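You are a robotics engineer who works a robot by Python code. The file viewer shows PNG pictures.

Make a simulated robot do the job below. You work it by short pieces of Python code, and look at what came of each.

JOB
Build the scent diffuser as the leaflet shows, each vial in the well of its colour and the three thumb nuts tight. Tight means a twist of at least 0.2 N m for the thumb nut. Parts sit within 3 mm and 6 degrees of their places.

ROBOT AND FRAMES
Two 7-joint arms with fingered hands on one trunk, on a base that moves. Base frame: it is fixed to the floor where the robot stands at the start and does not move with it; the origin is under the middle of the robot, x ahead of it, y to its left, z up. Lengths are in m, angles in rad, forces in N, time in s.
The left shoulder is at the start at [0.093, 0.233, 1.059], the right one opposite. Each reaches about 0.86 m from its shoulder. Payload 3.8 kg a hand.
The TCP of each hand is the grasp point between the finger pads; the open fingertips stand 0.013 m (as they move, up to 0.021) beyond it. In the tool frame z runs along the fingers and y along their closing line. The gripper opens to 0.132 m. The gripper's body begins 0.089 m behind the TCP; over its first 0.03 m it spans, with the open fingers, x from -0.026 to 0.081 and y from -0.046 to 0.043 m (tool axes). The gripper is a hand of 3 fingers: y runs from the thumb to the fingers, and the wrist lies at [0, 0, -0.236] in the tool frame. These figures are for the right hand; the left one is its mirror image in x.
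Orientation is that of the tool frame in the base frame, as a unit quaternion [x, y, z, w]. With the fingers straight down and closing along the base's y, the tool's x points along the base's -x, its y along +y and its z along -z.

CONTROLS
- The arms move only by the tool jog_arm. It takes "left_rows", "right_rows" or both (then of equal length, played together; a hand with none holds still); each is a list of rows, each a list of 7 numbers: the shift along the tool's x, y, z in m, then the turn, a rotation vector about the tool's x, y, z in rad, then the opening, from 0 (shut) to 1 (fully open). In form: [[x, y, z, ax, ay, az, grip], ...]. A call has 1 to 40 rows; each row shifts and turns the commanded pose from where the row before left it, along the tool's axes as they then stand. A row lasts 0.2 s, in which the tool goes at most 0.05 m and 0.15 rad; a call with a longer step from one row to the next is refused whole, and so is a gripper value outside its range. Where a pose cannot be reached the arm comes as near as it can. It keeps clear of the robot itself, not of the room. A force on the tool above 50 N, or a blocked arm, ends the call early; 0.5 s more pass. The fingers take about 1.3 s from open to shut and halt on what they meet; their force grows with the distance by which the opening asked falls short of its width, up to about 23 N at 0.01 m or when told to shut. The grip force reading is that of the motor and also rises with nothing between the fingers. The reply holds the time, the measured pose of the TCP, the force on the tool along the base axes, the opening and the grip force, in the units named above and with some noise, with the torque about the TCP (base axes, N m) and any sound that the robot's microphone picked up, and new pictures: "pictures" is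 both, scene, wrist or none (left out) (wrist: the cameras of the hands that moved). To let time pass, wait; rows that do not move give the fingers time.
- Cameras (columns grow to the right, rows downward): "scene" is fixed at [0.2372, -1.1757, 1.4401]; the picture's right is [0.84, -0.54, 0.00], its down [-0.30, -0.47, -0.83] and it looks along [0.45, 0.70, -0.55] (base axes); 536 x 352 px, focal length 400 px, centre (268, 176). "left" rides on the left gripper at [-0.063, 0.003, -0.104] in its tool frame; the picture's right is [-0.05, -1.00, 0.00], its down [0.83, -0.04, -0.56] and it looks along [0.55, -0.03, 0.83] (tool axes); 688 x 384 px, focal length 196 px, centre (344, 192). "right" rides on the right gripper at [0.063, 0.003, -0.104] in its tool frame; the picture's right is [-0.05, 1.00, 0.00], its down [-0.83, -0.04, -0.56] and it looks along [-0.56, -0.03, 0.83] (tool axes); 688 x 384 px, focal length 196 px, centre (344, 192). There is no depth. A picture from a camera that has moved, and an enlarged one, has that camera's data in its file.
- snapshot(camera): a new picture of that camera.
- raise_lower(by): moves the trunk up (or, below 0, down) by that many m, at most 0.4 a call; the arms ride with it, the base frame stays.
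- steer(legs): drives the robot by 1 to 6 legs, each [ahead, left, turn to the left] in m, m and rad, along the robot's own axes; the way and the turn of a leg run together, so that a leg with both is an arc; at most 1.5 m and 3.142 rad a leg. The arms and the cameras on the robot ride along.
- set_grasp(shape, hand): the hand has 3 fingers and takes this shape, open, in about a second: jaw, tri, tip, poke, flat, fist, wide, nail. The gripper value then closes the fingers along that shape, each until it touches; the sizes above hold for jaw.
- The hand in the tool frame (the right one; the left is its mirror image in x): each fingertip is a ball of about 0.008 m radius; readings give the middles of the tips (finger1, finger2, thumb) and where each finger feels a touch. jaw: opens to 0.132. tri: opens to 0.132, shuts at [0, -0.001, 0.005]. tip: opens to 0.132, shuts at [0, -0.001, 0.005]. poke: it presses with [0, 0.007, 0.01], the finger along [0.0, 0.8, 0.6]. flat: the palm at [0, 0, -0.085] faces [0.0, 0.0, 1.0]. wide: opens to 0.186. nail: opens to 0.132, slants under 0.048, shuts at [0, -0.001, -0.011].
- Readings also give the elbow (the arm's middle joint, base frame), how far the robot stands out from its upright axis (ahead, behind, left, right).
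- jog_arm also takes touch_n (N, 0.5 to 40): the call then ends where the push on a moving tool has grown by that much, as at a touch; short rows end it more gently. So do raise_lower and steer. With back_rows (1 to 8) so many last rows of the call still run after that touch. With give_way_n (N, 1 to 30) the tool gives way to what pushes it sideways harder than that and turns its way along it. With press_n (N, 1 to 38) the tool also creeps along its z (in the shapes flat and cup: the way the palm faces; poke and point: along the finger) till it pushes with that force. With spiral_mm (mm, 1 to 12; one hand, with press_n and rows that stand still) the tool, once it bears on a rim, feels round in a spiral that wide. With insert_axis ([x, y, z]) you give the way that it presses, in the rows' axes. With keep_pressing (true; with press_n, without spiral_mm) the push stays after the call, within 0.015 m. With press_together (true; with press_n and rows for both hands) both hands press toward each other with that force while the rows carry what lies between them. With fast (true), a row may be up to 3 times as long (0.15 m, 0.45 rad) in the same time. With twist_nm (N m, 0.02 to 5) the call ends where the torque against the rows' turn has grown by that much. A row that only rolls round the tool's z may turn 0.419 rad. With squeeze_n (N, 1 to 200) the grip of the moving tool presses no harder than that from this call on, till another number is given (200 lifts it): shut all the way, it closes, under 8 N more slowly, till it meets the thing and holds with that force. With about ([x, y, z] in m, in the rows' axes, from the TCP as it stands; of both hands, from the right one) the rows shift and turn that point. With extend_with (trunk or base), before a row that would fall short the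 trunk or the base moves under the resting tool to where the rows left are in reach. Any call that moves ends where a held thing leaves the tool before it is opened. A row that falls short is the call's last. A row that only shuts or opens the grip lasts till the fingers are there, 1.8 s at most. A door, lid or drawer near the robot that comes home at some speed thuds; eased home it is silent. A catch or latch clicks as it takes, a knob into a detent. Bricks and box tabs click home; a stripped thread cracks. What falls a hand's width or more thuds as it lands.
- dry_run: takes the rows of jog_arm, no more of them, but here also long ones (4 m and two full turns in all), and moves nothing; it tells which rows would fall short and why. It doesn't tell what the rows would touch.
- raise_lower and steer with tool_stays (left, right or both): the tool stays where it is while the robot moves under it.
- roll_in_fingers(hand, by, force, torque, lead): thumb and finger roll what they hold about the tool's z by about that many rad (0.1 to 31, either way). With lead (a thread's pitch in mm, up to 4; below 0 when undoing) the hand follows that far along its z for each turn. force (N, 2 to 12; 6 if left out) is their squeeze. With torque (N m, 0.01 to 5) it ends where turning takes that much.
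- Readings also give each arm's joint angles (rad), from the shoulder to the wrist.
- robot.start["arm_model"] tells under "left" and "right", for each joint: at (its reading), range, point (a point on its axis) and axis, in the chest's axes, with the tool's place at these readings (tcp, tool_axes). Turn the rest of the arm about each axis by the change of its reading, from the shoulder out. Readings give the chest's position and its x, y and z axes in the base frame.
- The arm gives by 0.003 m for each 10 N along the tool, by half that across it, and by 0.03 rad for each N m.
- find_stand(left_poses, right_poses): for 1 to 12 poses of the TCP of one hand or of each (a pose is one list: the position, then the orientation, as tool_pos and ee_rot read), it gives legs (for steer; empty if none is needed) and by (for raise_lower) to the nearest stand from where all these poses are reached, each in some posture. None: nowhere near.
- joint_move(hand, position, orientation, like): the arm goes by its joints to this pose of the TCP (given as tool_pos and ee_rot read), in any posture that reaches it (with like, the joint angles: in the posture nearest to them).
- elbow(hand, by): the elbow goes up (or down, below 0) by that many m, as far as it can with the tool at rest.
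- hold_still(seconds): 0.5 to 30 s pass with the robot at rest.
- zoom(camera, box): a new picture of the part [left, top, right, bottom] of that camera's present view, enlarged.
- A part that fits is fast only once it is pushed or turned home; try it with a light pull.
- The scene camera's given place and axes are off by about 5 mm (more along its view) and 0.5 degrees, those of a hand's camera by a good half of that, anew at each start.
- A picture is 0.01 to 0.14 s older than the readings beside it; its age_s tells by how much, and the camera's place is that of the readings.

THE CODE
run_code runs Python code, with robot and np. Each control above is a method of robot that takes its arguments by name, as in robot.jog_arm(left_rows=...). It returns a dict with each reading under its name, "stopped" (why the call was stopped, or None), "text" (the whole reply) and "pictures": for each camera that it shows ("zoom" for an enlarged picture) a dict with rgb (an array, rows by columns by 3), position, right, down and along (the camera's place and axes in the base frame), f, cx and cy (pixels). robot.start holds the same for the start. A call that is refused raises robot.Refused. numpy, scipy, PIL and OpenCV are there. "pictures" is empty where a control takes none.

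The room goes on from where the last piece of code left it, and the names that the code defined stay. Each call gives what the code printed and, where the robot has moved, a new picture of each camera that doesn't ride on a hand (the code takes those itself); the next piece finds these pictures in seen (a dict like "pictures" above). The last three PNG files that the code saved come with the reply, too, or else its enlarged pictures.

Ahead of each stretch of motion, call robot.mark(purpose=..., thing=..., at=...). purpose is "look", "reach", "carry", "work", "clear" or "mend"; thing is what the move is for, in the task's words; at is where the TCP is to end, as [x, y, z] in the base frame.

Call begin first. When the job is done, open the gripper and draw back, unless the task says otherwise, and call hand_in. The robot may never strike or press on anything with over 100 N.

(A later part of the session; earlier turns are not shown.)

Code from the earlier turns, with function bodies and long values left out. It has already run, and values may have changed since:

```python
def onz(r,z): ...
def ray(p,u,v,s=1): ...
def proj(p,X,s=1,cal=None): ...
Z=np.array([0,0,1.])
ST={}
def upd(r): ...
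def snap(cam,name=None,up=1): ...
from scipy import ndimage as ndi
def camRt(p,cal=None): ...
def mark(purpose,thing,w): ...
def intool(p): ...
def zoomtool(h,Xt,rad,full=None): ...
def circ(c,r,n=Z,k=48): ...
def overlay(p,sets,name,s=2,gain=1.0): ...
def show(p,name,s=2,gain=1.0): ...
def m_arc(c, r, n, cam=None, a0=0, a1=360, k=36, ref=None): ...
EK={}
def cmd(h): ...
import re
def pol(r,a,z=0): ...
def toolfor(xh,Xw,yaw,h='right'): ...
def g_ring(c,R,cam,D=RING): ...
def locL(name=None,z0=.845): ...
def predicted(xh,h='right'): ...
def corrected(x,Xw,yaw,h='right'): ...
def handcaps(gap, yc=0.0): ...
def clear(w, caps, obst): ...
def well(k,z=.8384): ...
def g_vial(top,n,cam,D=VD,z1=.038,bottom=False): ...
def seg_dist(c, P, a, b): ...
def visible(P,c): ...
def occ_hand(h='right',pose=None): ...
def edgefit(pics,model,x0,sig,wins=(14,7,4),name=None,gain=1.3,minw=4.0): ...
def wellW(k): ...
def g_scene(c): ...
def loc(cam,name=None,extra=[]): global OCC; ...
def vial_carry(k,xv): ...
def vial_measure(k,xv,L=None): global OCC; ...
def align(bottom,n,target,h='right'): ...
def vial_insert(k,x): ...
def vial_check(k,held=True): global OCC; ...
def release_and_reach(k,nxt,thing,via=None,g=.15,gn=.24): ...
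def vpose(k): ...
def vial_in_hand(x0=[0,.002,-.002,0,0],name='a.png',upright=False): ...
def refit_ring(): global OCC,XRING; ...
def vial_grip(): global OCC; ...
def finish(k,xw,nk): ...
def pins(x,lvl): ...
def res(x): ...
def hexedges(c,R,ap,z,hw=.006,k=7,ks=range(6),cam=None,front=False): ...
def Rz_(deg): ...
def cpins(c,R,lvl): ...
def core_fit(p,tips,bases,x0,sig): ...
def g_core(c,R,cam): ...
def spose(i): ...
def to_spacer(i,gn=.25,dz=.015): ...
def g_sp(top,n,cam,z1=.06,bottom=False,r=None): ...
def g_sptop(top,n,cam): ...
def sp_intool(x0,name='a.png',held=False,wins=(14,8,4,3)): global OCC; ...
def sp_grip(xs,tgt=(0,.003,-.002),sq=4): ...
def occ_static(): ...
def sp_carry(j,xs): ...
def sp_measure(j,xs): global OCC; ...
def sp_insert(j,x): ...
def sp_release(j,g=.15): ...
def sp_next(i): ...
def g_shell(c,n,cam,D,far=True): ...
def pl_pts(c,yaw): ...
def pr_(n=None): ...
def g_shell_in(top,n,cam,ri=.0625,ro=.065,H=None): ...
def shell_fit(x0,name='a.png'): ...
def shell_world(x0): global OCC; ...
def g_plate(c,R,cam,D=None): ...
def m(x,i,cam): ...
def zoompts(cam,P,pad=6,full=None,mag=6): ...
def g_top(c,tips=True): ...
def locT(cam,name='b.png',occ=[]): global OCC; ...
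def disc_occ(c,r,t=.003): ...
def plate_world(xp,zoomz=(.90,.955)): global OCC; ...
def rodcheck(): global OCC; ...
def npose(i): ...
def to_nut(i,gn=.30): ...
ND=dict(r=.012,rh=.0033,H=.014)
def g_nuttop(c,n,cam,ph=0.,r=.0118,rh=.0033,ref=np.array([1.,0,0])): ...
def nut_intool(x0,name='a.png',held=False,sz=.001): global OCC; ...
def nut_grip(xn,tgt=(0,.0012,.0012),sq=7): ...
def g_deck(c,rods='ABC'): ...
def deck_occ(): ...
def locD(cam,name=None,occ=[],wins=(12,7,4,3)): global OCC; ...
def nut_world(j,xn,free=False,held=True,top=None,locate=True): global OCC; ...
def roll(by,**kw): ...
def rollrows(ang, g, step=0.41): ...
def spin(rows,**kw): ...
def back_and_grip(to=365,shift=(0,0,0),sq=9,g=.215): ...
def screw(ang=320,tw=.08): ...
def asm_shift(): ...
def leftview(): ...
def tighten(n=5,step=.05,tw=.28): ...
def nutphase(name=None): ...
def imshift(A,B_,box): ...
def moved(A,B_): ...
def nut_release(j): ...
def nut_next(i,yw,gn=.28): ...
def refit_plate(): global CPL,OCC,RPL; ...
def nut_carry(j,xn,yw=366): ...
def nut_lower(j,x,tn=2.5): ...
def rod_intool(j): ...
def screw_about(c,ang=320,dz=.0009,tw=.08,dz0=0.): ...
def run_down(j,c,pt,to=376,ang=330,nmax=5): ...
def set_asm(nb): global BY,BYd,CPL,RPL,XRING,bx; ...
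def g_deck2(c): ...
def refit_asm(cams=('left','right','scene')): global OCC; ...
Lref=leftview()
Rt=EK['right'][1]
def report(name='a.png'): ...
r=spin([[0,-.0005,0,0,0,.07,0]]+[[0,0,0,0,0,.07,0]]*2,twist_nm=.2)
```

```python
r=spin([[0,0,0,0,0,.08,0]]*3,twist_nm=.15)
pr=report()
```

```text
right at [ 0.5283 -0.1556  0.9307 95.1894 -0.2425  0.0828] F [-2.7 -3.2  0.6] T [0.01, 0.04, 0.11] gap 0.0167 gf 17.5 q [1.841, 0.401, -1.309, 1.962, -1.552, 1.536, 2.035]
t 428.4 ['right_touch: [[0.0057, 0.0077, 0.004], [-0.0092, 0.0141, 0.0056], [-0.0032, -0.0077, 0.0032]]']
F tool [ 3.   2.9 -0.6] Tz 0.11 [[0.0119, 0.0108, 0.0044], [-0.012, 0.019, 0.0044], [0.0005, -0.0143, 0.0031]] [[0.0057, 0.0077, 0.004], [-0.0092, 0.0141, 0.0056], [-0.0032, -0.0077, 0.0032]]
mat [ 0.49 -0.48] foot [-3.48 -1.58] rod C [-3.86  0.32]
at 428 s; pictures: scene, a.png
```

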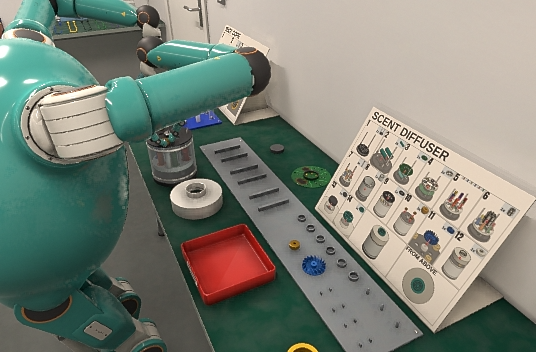

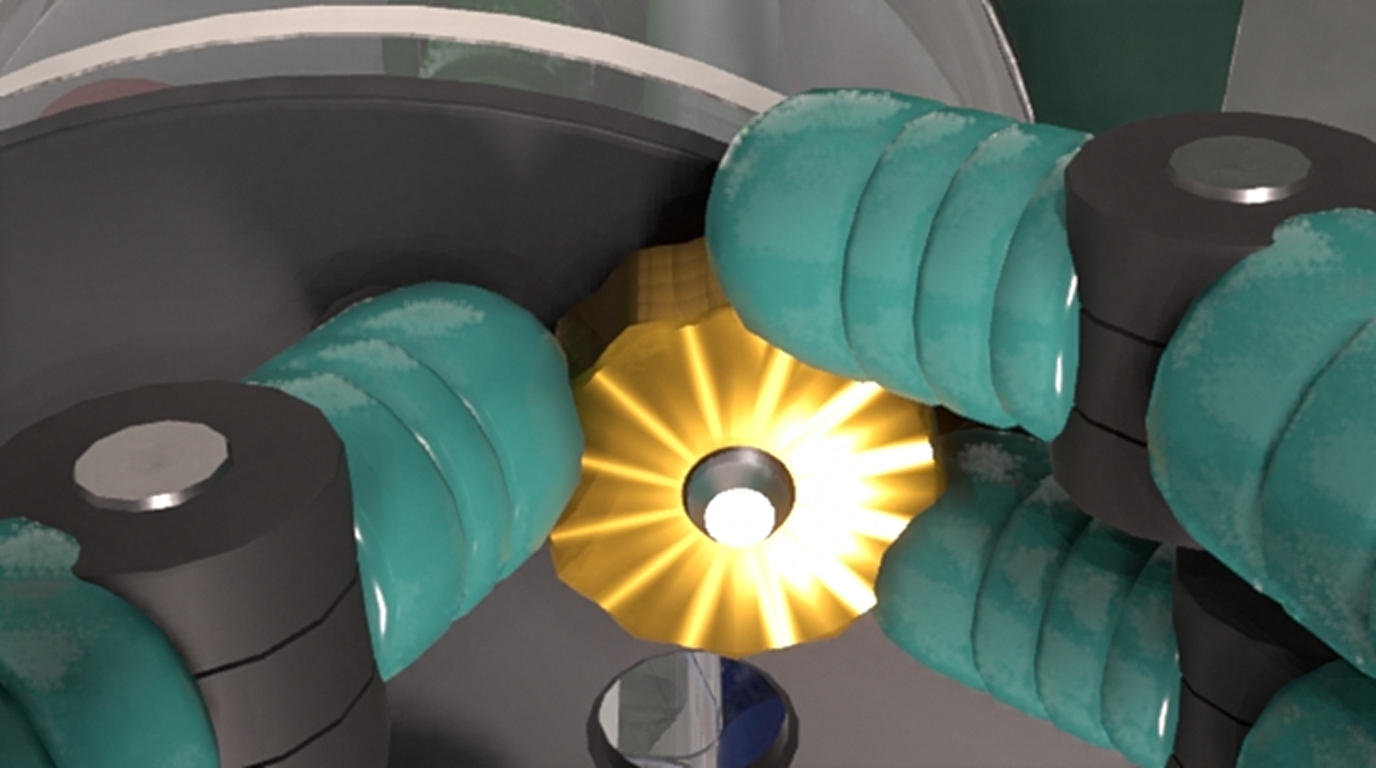

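```python
mark('mend','thumb nut',cmd('right'))
g=.23
r=spin([[0,0,0,0,0,0,g],[-.003,.0012,0,0,0,-.2,g],[0,0,0,0,0,-.38,g],[0,0,0,0,0,-.2,g]])
def nutpos(name='a.png'):
    # centre of the rod tip and of the nut's bore in the tool frame, by the right camera alone
    full=snap('right'); ft=intool(full)
    p=intool(robot.zoom(camera='right',box=[290,140,405,204])['pictures']['zoom']) if False else zoomtool('right',[0,.001,.003],.025,full)
    show(p,name); return p
pr=nutpos()
c,pt=rod_intool('B')
moved(Lref,leftview())
print(ST['right_fingertips'])
```

```text
Traceback (most recent call last):
  File "code176", line 3, in <module>
    r=spin([[0,0,0,0,0,0,g],[-.003,.0012,0,0,0,-.2,g],[0,0,0,0,0,-.38,g],[0,0,0,0,0,-.2,g]])
  File "code151", line 3, in spin
    r=upd(robot.jog_arm(right_rows=rows,**kw)); k=len(rows)
          ~~~~~~~~~~~~~^^^^^^^^^^^^^^^^^^^^^^
Refused: row 2 steps farther than a row can; nothing moved
at 428 s; pictures: scene
```

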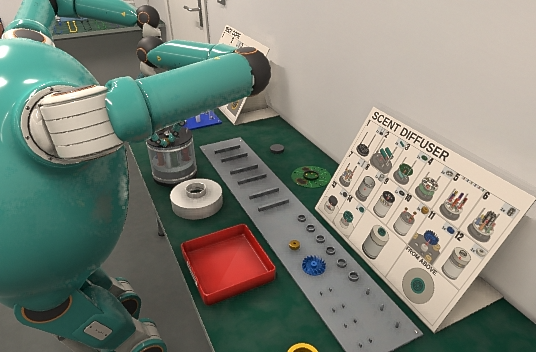

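```python
c,pt=rod_intool('B')
def rot2(a,c): return np.array([np.cos(a)*c[0]-np.sin(a)*c[1],np.sin(a)*c[0]+np.cos(a)*c[1]])
cn=c[:2]+np.array([.0005,.0005])
A_=-.78; want=rot2(A_,[.0013,.0013]); sh=cn-want; print(sh)
rows=[[0,0,0,0,0,0,g],[float(sh[0]),float(sh[1]),0,0,0,-.14,g],[0,0,0,0,0,-.38,g],[0,0,0,0,0,-.26,g]]
assert np.abs(sh).max()<.0045
r=spin(rows)
pr=nutphase('a.png')
c,pt=rod_intool('B')
moved(Lref,leftview())
print(ST['right_fingertips'])
```

```text
view right [-2.21  0.69  1.16  0.28 -0.85 -0.12] sd [0.31 0.26 0.28 1.5  1.51 1.55] (0.45, 0.57, [125])
rod tip in tool [ 0.0002  0.0021 -0.0011] tcp z 0.929
[-0.0011  0.0026]
right at [  0.5269  -0.1529   0.9305 139.5877   0.1053  -0.0452] F [ 0.6 -0.5 -0.9] T [0.02, 0.02, 0.04] gap 0.0305 gf 0.0 q [1.84, 0.393, -1.304, 1.967, -1.56, 1.541, 1.272]
t 431.4 []
view right [-1.39  0.14 -0.39  0.78 -0.37 -0.48] sd [0.25 0.25 0.19 1.49 1.49 1.49] (0.44, 0.74, [201])
rod tip in tool [0.0015 0.0011 0.0003] tcp z 0.9304
mat [ 0.03 -0.01] foot [-3.02 -0.77] rod C [-5.41  2.03]
[[0.0121, 0.0228, 0.0049], [-0.0114, 0.0232, 0.0053], [-0.0001, -0.0242, 0.0043]]
at 431 s; pictures: scene, a.png
```

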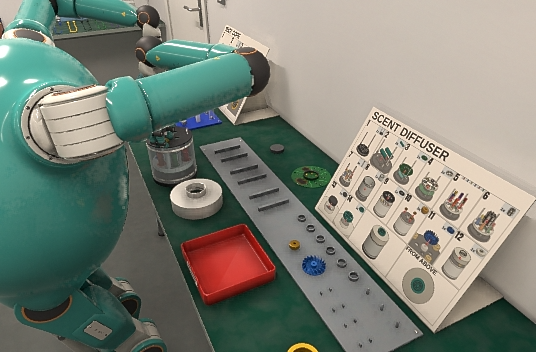

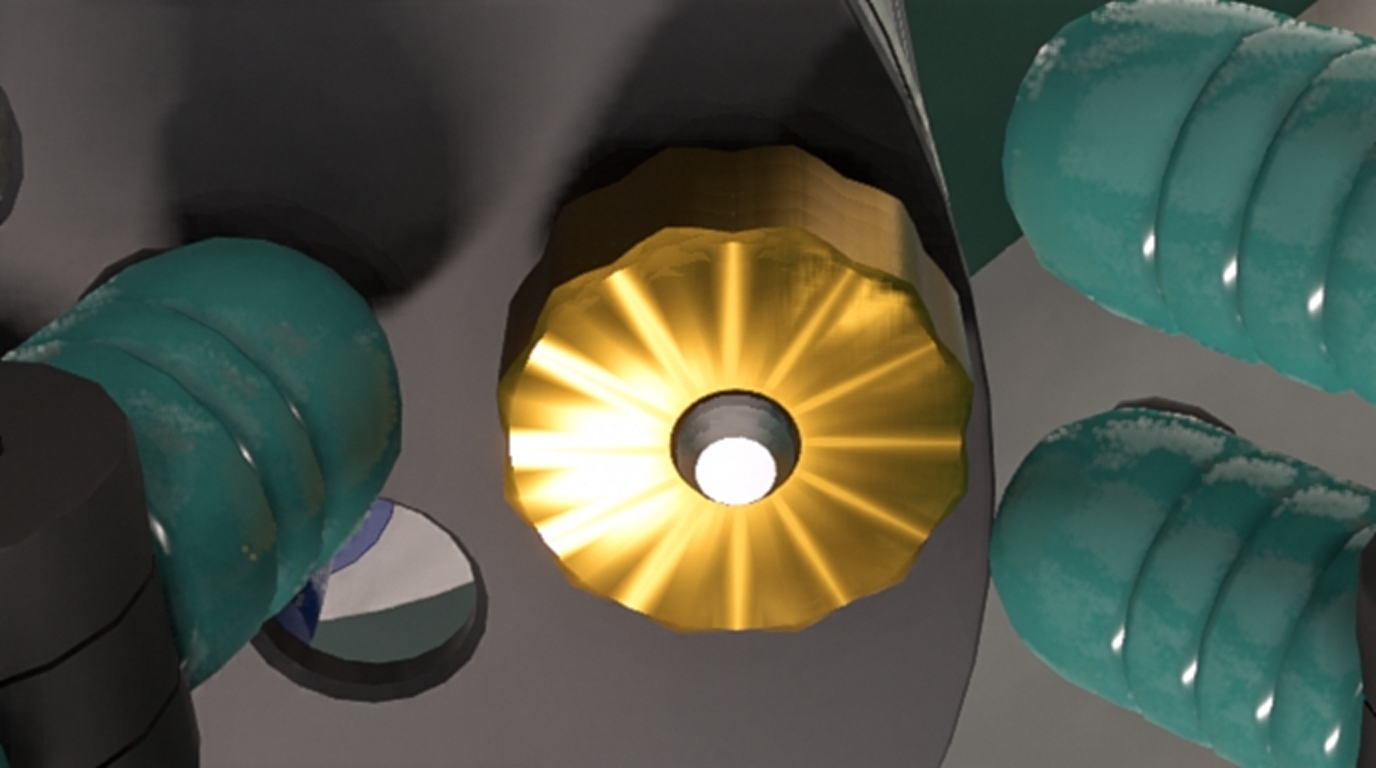

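```python
def nut_direct(name='a.png',z0=None):
    pr=zoomtool('right',[0,.001,.003],.025); cam=camRt(pr)[1]
    im=np.asarray(pr['rgb']).astype(float); gold=(im[...,0]-im[...,2]>70)&(im[...,0]>im[...,1])
    # the bore and rod tip: not gold, enclosed by gold
    m=ndi.binary_fill_holes(ndi.binary_closing(gold,iterations=2))&~gold; m=ndi.binary_opening(m,iterations=6)
    lab,n=ndi.label(m); cs=ndi.center_of_mass(m,lab,range(1,n+1)); ar=ndi.sum(m,lab,range(1,n+1)); u0=np.ravel(proj(pr,np.array([0,.001,.003])))
    k=int(np.argmin([np.hypot(c[1]-u0[0],c[0]-u0[1]) for c in cs])); v,u=cs[k]
    z0=.0027 if z0 is None else z0
    c=onz(ray(pr,u,v-2),z0); print('blob',u,v,ar[k],c)
    best=None
    for ph in np.radians([0,6,12,18,24]):
        def mdl(x,i,cam):
            return g_nuttop(x[:3],np.array([0,0,-1.]),cam,x[3],ND['r'],ND['rh'])
        o=edgefit([pr],mdl,[*c,ph],[.001,.001,.001,.1],wins=(8,4,3),minw=1.5)
        print(o[0].round(4),o[2])
        if best is None or o[2][1]*o[2][2][0]>best[2][1]*best[2][2][0]: best=o
    x=best[0]; Pm=mdl(x,0,cam)[0]
    S=[]
    for f in ST['right_fingertips']:
        d=np.array(f)-cam; d/=np.linalg.norm(d); S.append(m_arc(np.array(f),.008,d,cam,k=60)[0])
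    overlay(pr,[Pm[visible(Pm,cam)]]+S,name); return x
x=nut_direct()
```

```text
blob 367.524572260648 222.96796505278485 2747.0 [-0.0017  0.002   0.0027]
[-0.0007  0.002   0.0012  0.2187] (0.61, 0.45, [96])
[-0.0007  0.0019  0.0012  0.2213] (0.68, 0.37, [96])
[-0.0007  0.0019  0.0012  0.2229] (0.67, 0.39, [96])
[-0.0007  0.0019  0.0012  0.2245] (0.64, 0.44, [96])
[-0.0007  0.0019  0.0012  0.2268] (0.64, 0.41, [96])
code34:34: RuntimeWarning: invalid value encountered in divide
  n=np.asarray(n,float);n=n/np.linalg.norm(n); e1=(cam-c) if ref is None else np.array(ref,float); e1=e1-n*(e1@n); e1/=np.linalg.norm(e1); e2=np.cross(n,e1)
at 431 s; pictures: a.png
```

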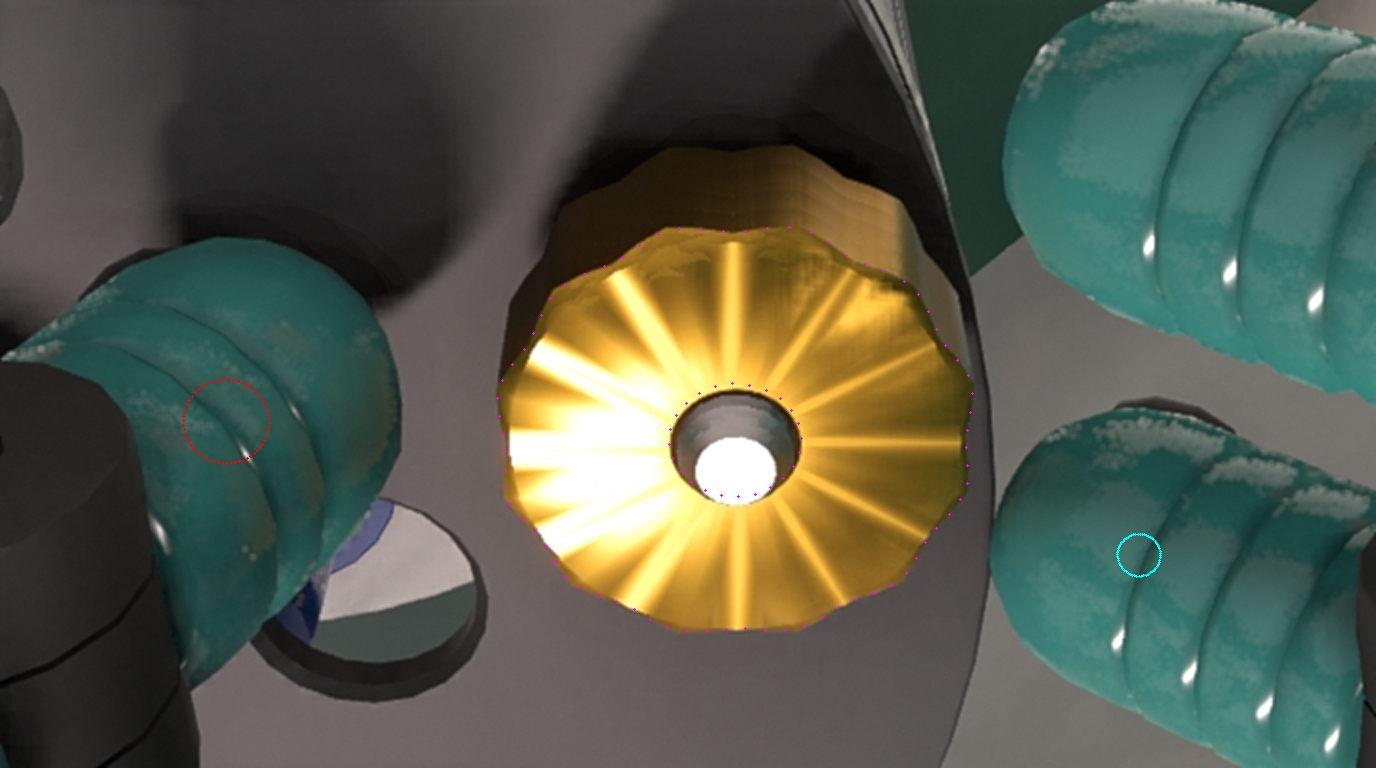

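```python
Lref=leftview()
r=spin([[-.003,.0004,0,0,0,0,.23],[0,0,0,0,0,0,0],[0,0,0,0,0,0,0],[0,0,0,0,0,0,0]],squeeze_n=200)
print(np.array(ST['right_mean force'])@EK['right'][1])
pr=report()
```

```text
right at [  0.5234  -0.1522   0.9315 139.3319   0.1052  -0.0454] F [-0.3  1.6 -0.4] T [0.06, 0.03, 0.04] gap 0.0169 gf 20.1 q [1.841, 0.386, -1.304, 1.965, -1.562, 1.541, 1.283]
t 433.4 ['left_mean force: [0.17, -0.17, 0.03]', 'right_mean force: [0.59, 1.58, 0.17]', 'right_touch: [[0.0093, 0.0114, 0.0035], [-0.0089, 0.0103, 0.0052], [0.0012, -0.0105, 0.0038]]']
[-0.7403 -1.5155 -0.1694]
F tool [-1.2 -1.   0.4] Tz 0.04 [[0.0121, 0.0157, 0.0035], [-0.0118, 0.0157, 0.0047], [-0.0003, -0.0168, 0.0042]] [[0.0093, 0.0114, 0.0035], [-0.0089, 0.0103, 0.0052], [0.0012, -0.0105, 0.0038]]
mat [-0.23  0.11] foot [-0.26  0.15] rod C [-0.22 -0.26]
at 433 s; pictures: scene, a.png
```

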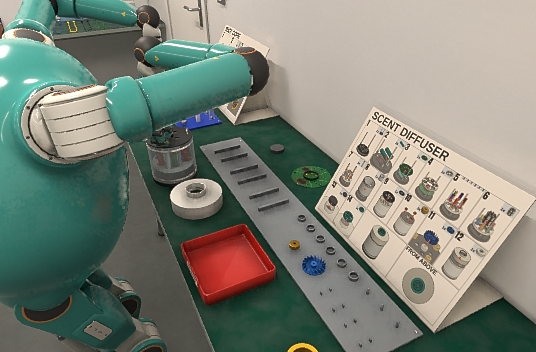

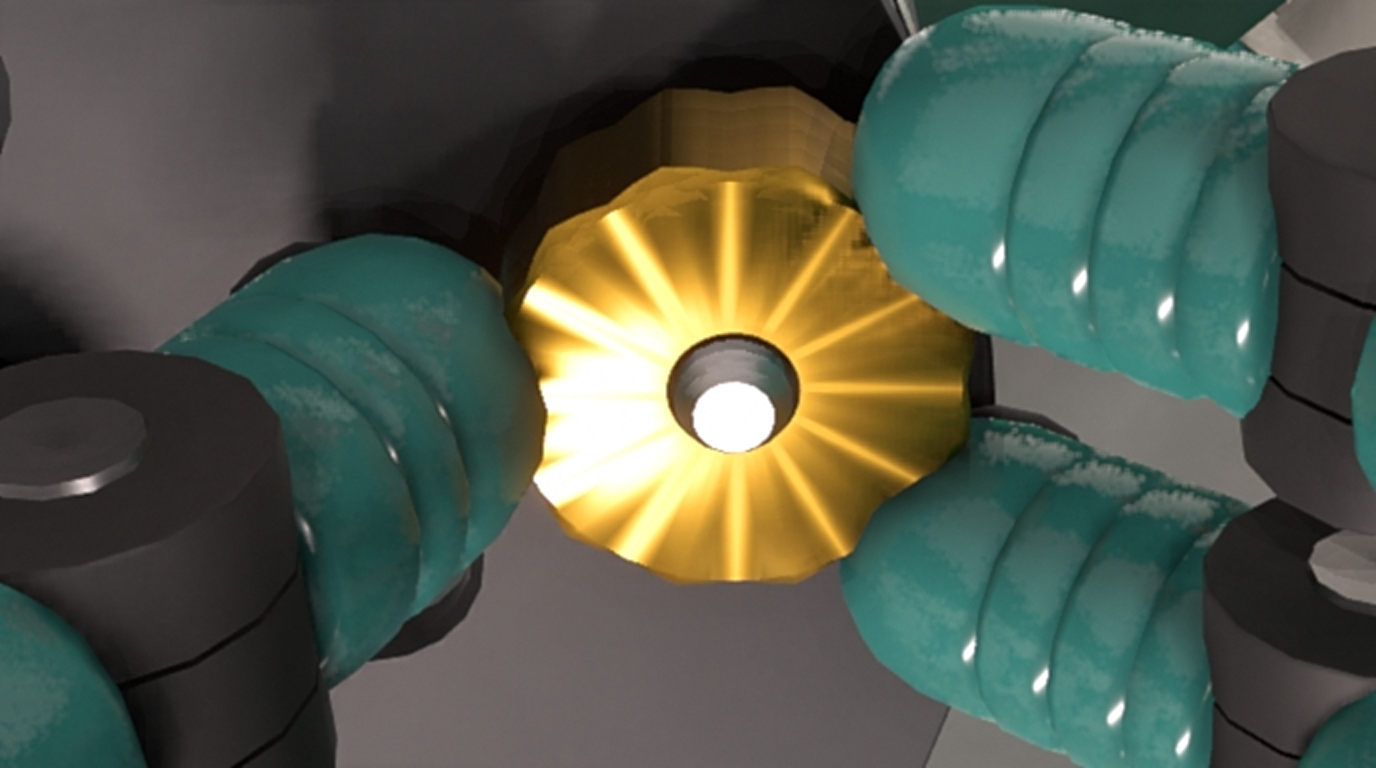

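```python
mark('work','thumb nut',cmd('right'))
r=spin([[0,-.0003,0,0,0,.06,0]]+[[0,0,0,0,0,.06,0]]*9,twist_nm=.24,touch_n=4)
print(r['stopped'])
pr=report()
```

```text
right at [  0.5234  -0.1522   0.9294 108.0182  -0.2333  -0.1061] F [ 0.1  0.2 -0.1] T [0.02, 0.02, 0.19] gap 0.0162 gf 23.5 q [1.838, 0.386, -1.304, 1.963, -1.559, 1.541, 1.826]
t 436.6 ['right_touch: [[0.0076, 0.0096, 0.0041], [-0.008, 0.0115, 0.0052], [0.0, -0.0096, 0.0034]]', "stopped in row 10 (right hand): the force on the tool changed by as much as was asked; the commanded pose now lies on the row's line, as far along as the tool got"]
stopped in row 10 (right hand): the force on the tool changed by as much as was asked; the commanded pose now lies on the row's line, as far along as the tool got
F tool [-0.2 -0.1  0.1] Tz 0.19 [[0.012, 0.013, 0.0041], [-0.0125, 0.0161, 0.0048], [-0.0002, -0.0148, 0.0032]] [[0.0076, 0.0096, 0.0041], [-0.008, 0.0115, 0.0052], [0.0, -0.0096, 0.0034]]
mat [ 0.05 -0.03] foot [-3.23 -0.4 ] rod C [-2.86  0.58]
at 437 s; pictures: scene, a.png
```

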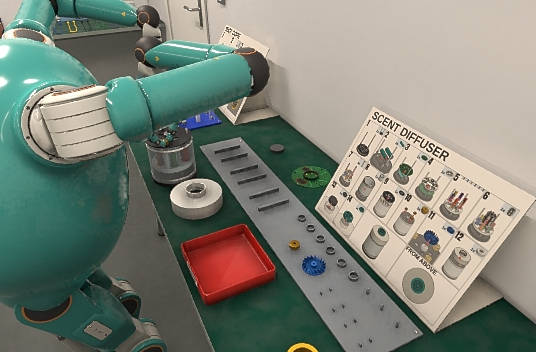

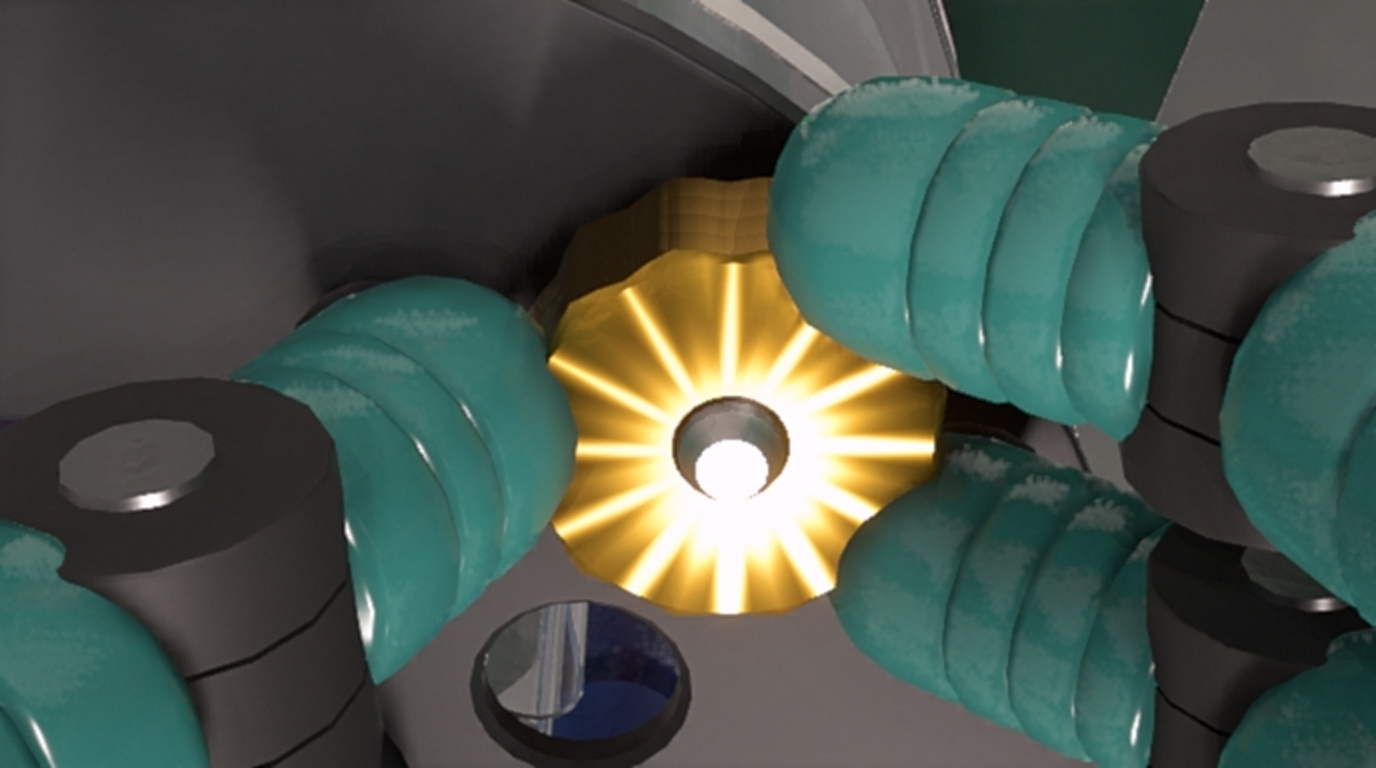

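```python
def nut_blob(name=None,z0=.0027):
    pr=zoomtool('right',[0,.001,.003],.025)
    im=np.asarray(pr['rgb']).astype(float); gold=(im[...,0]-im[...,2]>60)&(im[...,0]>im[...,1])
    # the dark ring of the bore, matched as a ring filter
    u0=np.ravel(proj(pr,np.array([0,.001,z0]))); best=None; lum=im[...,0]
    for dx in np.arange(-.006,.0061,.0002):
        for dy in np.arange(-.004,.0061,.0002):
            c=np.array([dx,dy,z0]); an=np.radians(np.arange(-110,111,10)); d=np.c_[np.cos(an),np.sin(an),0*an]
            a=proj(pr,c+d*(ND['rh']-.00025)); b=proj(pr,c+d*(ND['rh']+.0004))
            s=(ndi.map_coordinates(lum,[b[:,1],b[:,0]],order=1)-ndi.map_coordinates(lum,[a[:,1],a[:,0]],order=1)).mean()
            if best is None or s>best[0]: best=(s,c)
    if name: overlay(pr,[circ(best[1],ND['rh'],Z,40),circ(best[1],.012,Z,60)],name)
    print('nut in hand',best[1],round(best[0])); return best[1]
print(ND, proj(pr,np.zeros((2,3))).shape)
cb=nut_blob('a.png')
```

```text
{'r': 0.0118, 'rh': 0.0033, 'H': 0.014, 'rc': 0.0085} (2, 2)
nut in hand [-0.001   0.0028  0.0027] 141
at 437 s; pictures: a.png
```

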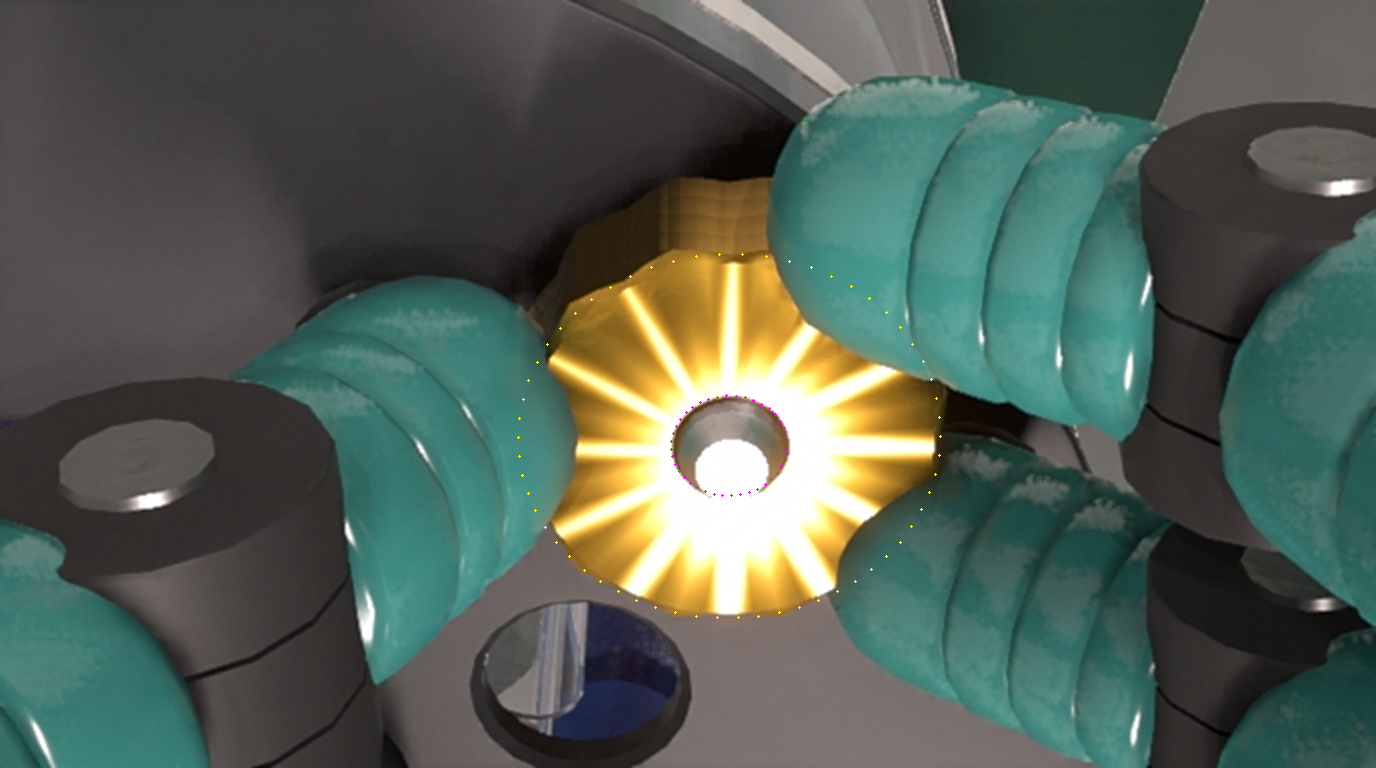

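```python
mark('mend','thumb nut',cmd('right'))
Lref=leftview()
r=spin([[0,0,0,0,0,0,.22],[-.0043,.0005,0,0,0,0,.22],[0,0,0,0,0,0,0],[0,0,0,0,0,0,0],[0,0,0,0,0,0,0]],squeeze_n=200)
print(np.array(ST['right_mean force'])@EK['right'][1])
pr=report(None); cb=nut_blob('a.png')
```

```text
right at [  0.5222  -0.1478   0.9296 107.8568  -0.1613  -0.0167] F [-0.1  0.9 -0.7] T [-0.03, 0.02, -0.01] gap 0.0151 gf 16.1 q [1.843, 0.372, -1.306, 1.951, -1.559, 1.543, 1.833]
t 439.3 ['left_mean force: [-0.13, 0.09, -0.01]', 'right_mean force: [-0.13, 0.37, -0.1]', 'right_touch: [[0.0082, 0.0144, 0.0046], [-0.009, 0.0081, 0.0047], [0.0016, -0.0084, 0.0039]]']
[-0.3888  0.0503  0.1006]
F tool [-0.9 -0.2  0.7] Tz -0.01 [[0.012, 0.0185, 0.0058], [-0.0127, 0.0125, 0.0052], [0.0004, -0.0154, 0.0037]] [[0.0082, 0.0144, 0.0046], [-0.009, 0.0081, 0.0047], [0.0016, -0.0084, 0.0039]]
mat [-0.08 -0.06] foot [-0.1  -0.01] rod C [-0.13  0.01]
nut in hand [0.0036 0.0026 0.0027] 149
at 439 s; pictures: scene, a.png
```

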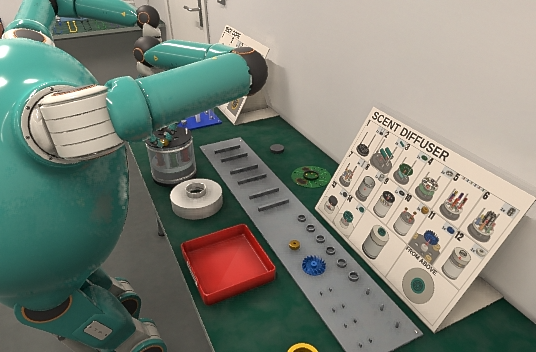

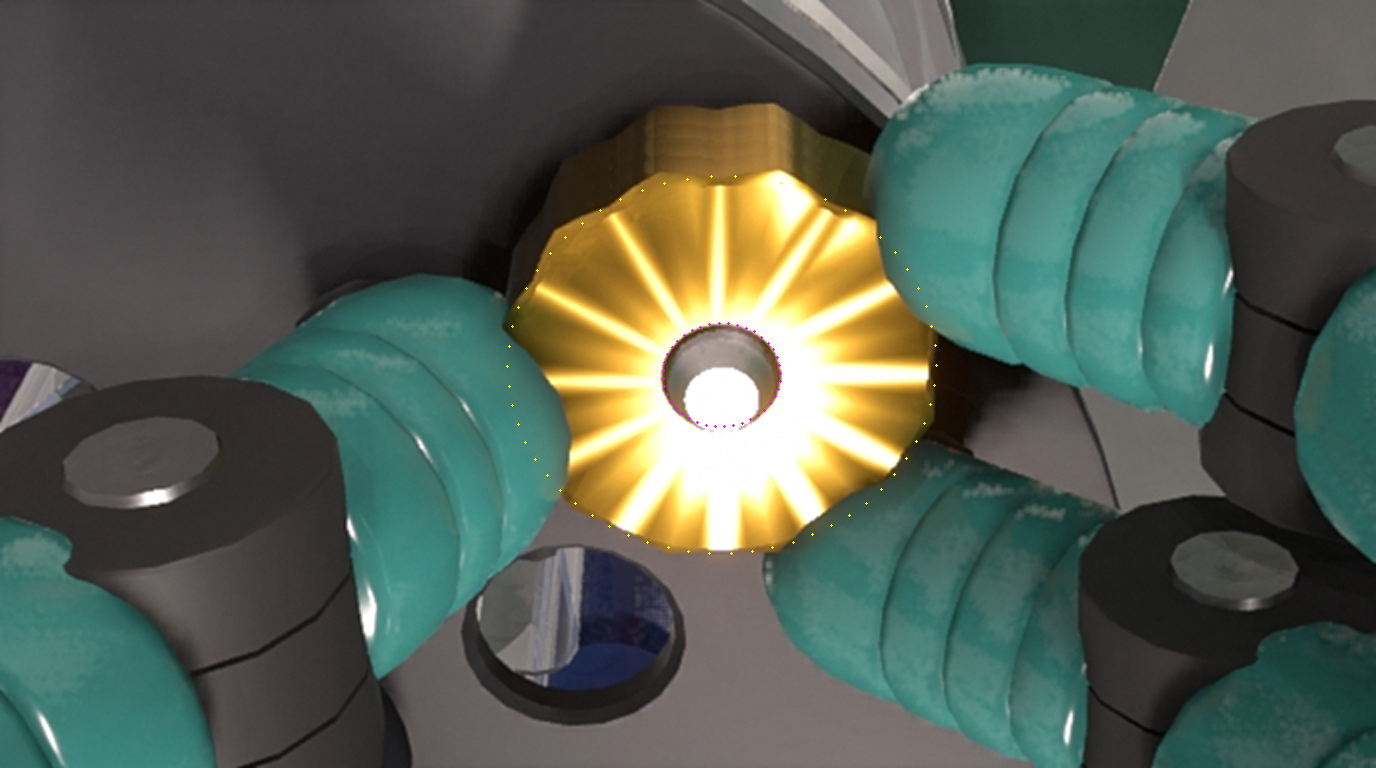

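```python
mark('work','thumb nut',cmd('right'))
r=spin([[0,0,0,0,0,.06,0]]*7,twist_nm=.28,touch_n=5)
print(r['stopped'])
pr=report(None); cb=nut_blob('a.png')
```

```text
right at [ 0.5237 -0.1475  0.929  84.0715 -0.1948 -0.3054] F [ 2.2  3.3 -0.5] T [-0.02, 0.02, 0.21] gap 0.013 gf 22.8 q [1.84, 0.375, -1.304, 1.951, -1.564, 1.536, 2.243]
t 441.2 ['right_touch: [[0.009, 0.0131, 0.0046], [-0.0061, 0.0024, 0.0028], [0.0018, -0.0076, 0.0026]]']
None
F tool [-3.6 -1.8  0.5] Tz 0.21 [[0.012, 0.0185, 0.0058], [-0.0122, 0.0063, 0.0035], [-0.0003, -0.013, 0.0029]] [[0.009, 0.0131, 0.0046], [-0.0061, 0.0024, 0.0028], [0.0018, -0.0076, 0.0026]]
mat [-0.34  0.33] foot [3.83 3.67] rod C [1.86 4.63]
nut in hand [0.006  0.003  0.0027] 126
at 441 s; pictures: scene, a.png
```

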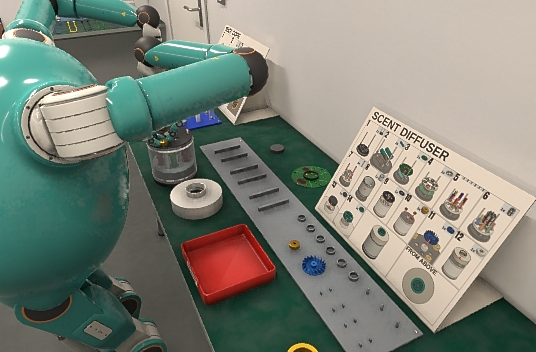

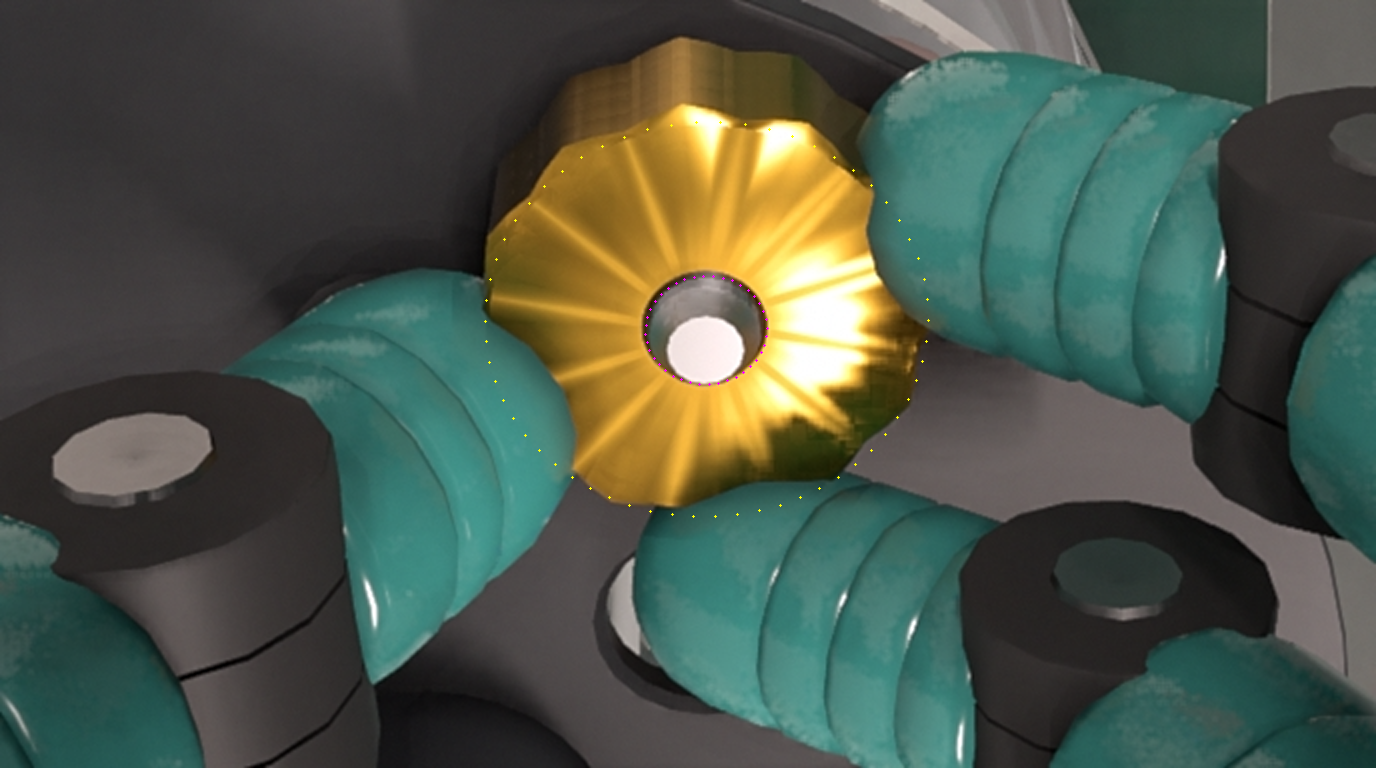

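```python
T=[]
for k in range(4):
    r=upd(robot.hold_still(seconds=.5)); T.append(ST['right_wrist_torque'][2])
print(T,np.array(ST['right_mean force'])@EK['right'][1],ST['right_touch'],ST['right_finger_force'])
import linecache
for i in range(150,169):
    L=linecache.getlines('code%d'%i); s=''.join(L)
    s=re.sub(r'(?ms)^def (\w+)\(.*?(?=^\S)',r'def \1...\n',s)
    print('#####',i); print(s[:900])
```

```text
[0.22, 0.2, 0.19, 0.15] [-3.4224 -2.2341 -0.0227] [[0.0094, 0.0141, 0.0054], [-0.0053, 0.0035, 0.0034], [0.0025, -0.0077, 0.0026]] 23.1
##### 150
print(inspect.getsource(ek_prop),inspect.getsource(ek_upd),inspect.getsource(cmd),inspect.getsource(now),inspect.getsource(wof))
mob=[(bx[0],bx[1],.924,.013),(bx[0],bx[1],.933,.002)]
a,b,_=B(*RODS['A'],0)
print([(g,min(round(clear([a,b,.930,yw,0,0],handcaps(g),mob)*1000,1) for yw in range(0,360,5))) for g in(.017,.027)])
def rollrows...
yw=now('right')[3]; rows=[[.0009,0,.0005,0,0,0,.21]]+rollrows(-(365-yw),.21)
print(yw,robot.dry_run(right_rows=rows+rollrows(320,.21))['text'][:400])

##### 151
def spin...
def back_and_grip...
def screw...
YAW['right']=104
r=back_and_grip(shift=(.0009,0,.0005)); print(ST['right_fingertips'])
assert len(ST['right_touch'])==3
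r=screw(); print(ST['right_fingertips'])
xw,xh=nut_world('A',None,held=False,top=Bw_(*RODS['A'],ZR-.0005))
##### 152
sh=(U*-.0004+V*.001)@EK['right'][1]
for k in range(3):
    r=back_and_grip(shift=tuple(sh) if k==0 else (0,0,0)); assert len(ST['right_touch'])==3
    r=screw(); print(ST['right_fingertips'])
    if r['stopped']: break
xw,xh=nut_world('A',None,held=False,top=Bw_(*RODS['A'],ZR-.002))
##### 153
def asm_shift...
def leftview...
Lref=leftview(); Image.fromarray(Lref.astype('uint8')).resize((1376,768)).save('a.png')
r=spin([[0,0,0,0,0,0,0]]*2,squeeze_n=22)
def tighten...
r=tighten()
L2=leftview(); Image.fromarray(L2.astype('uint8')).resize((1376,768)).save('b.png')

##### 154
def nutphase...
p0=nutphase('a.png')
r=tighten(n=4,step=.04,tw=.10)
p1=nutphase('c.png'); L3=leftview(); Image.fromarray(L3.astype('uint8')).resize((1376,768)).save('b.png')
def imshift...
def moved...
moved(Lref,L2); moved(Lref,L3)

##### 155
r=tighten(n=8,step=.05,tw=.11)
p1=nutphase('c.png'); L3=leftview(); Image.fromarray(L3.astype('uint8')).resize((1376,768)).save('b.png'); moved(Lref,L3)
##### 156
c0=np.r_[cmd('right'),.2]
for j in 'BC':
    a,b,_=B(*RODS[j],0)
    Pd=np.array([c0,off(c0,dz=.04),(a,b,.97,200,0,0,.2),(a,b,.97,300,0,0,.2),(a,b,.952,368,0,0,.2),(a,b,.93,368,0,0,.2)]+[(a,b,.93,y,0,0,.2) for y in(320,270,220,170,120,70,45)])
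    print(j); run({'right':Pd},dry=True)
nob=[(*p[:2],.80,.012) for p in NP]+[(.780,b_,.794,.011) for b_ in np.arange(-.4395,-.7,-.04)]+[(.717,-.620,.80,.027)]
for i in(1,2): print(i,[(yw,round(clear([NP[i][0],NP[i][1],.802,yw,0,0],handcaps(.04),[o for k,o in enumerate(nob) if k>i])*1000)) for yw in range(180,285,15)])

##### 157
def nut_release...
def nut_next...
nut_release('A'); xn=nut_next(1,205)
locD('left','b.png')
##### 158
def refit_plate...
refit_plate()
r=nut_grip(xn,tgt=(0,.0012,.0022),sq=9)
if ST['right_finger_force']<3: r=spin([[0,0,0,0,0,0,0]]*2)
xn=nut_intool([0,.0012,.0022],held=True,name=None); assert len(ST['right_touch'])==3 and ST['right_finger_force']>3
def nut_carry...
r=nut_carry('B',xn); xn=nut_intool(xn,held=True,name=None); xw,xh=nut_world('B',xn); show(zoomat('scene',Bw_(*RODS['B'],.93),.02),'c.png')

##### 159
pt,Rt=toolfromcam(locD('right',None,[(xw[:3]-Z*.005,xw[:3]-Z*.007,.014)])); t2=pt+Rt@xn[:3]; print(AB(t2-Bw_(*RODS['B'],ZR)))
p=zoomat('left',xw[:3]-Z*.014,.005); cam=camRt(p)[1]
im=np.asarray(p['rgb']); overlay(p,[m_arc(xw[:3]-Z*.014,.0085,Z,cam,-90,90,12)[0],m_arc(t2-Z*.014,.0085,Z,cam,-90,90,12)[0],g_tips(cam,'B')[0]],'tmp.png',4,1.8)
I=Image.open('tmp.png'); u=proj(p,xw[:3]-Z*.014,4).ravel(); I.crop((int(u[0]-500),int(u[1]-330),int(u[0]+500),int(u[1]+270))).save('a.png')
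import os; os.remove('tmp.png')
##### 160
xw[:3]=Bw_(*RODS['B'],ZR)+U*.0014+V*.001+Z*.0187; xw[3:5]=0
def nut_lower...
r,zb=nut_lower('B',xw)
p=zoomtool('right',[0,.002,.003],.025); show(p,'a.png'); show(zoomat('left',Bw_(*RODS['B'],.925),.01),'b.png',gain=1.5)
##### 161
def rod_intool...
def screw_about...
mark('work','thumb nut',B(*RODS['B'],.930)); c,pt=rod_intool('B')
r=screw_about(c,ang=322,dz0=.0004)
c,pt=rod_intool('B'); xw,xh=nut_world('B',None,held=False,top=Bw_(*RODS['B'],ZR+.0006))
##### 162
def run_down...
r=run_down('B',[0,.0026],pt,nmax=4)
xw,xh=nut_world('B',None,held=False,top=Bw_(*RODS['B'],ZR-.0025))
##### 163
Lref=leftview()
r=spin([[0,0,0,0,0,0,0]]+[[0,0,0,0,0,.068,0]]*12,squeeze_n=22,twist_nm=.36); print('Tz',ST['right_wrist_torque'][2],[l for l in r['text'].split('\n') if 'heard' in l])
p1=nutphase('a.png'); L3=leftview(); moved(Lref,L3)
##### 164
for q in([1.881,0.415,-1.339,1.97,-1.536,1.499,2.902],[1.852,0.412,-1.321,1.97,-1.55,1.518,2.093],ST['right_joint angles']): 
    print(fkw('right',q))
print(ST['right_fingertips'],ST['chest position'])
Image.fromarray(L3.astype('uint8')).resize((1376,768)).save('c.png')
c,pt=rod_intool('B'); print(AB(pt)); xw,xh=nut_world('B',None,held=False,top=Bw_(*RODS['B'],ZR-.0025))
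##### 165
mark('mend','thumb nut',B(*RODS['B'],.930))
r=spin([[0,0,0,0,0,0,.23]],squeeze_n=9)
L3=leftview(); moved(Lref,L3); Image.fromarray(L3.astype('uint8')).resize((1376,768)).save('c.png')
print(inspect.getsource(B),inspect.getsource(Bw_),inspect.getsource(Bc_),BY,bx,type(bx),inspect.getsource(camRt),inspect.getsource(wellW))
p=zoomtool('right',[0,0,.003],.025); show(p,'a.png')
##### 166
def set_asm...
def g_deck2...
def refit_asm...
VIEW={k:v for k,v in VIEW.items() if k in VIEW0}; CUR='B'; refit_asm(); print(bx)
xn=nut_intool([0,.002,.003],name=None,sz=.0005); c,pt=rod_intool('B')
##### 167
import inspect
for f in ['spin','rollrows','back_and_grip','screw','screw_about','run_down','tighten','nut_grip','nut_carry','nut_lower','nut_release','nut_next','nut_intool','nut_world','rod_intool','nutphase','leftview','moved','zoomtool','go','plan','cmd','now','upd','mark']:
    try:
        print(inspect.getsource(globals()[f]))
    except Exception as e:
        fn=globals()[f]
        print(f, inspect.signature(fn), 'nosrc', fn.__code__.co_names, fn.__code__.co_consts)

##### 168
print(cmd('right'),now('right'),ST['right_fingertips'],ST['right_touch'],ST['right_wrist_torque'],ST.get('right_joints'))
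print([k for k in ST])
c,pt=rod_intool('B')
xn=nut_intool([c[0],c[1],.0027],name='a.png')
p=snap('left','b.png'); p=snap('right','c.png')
at 443 s; pictures: scene
```

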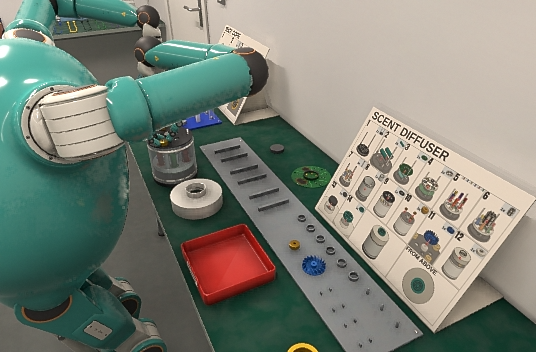

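```python
mark('mend','thumb nut',cmd('right'))
r=spin([[0,0,0,0,0,0,.24],[.003,0,0,0,0,0,.24]])
cb=nut_blob('a.png')
moved(Lref,leftview())
```

```text
right at [ 0.5222 -0.1509  0.9304 83.6594 -0.233   0.1067] F [0.3 0.4 0.1] T [-0.01, 0.02, -0.02] gap 0.033 gf 0.1 q [1.841, 0.38, -1.304, 1.962, -1.557, 1.543, 2.257]
t 445.4 []
nut in hand [0.0026 0.0016 0.0027] 147
mat [-0.05  0.03] foot [2.78 3.48] rod C [2.38 4.44]
at 445 s; pictures: scene, a.png
```

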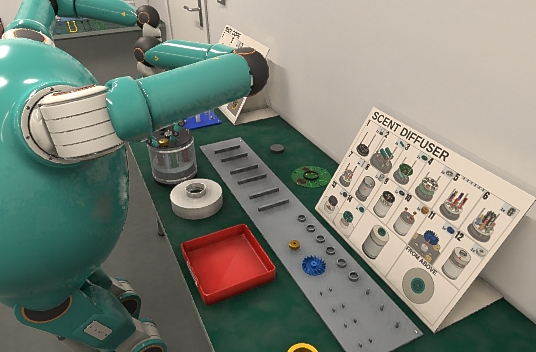

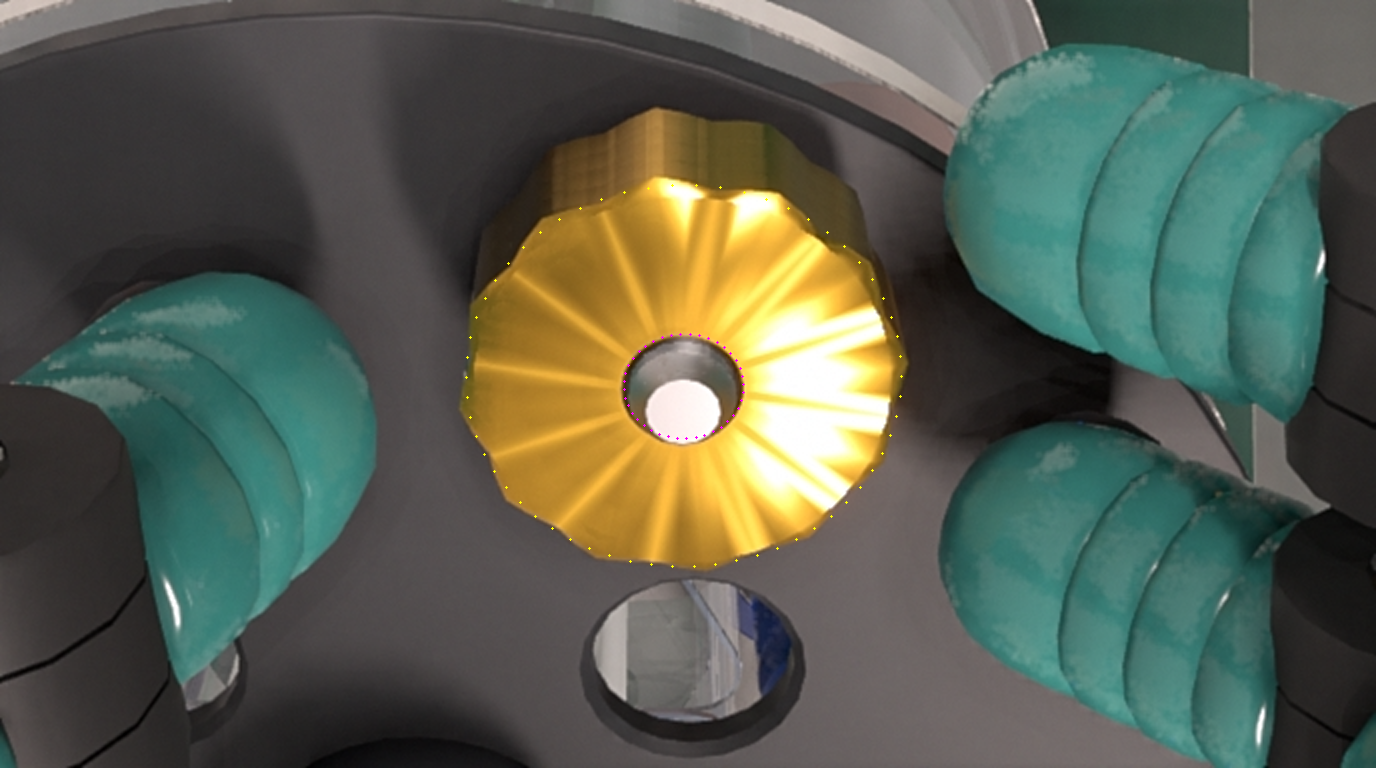

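```python
Lref=leftview()
r=spin([[0,-.0008,0,0,0,0,.2]]+[[0,0,0,0,0,0,0]]*7,squeeze_n=200)
print(np.array(ST['right_mean force'])@EK['right'][1])
pr=report(None); cb=nut_blob('a.png')
```

```text
right at [ 0.5218 -0.1505  0.9291 83.8208  0.0172  0.1612] F [ 0.6  1.4 -0.3] T [0.02, 0.07, 0.02] gap 0.0149 gf 16.2 q [1.843, 0.377, -1.306, 1.958, -1.56, 1.543, 2.253]
t 447.7 ['left_mean force: [0.03, 0.22, -0.02]', 'right_mean force: [0.29, 1.36, 0.28]', 'right_touch: [[0.0087, 0.0126, 0.0049], [-0.006, 0.0103, 0.0038], [0.0022, -0.0101, 0.004]]']
[-1.3906  0.0033 -0.2801]
F tool [-1.4 -0.4  0.3] Tz 0.02 [[0.0119, 0.0173, 0.0048], [-0.0115, 0.0117, 0.0044], [0.0004, -0.0159, 0.004]] [[0.0087, 0.0126, 0.0049], [-0.006, 0.0103, 0.0038], [0.0022, -0.0101, 0.004]]
mat [-0.11  0.04] foot [-0.13  0.07] rod C [-0.01  0.12]
nut in hand [0.0032 0.0024 0.0027] 150
at 448 s; pictures: scene, a.png
```

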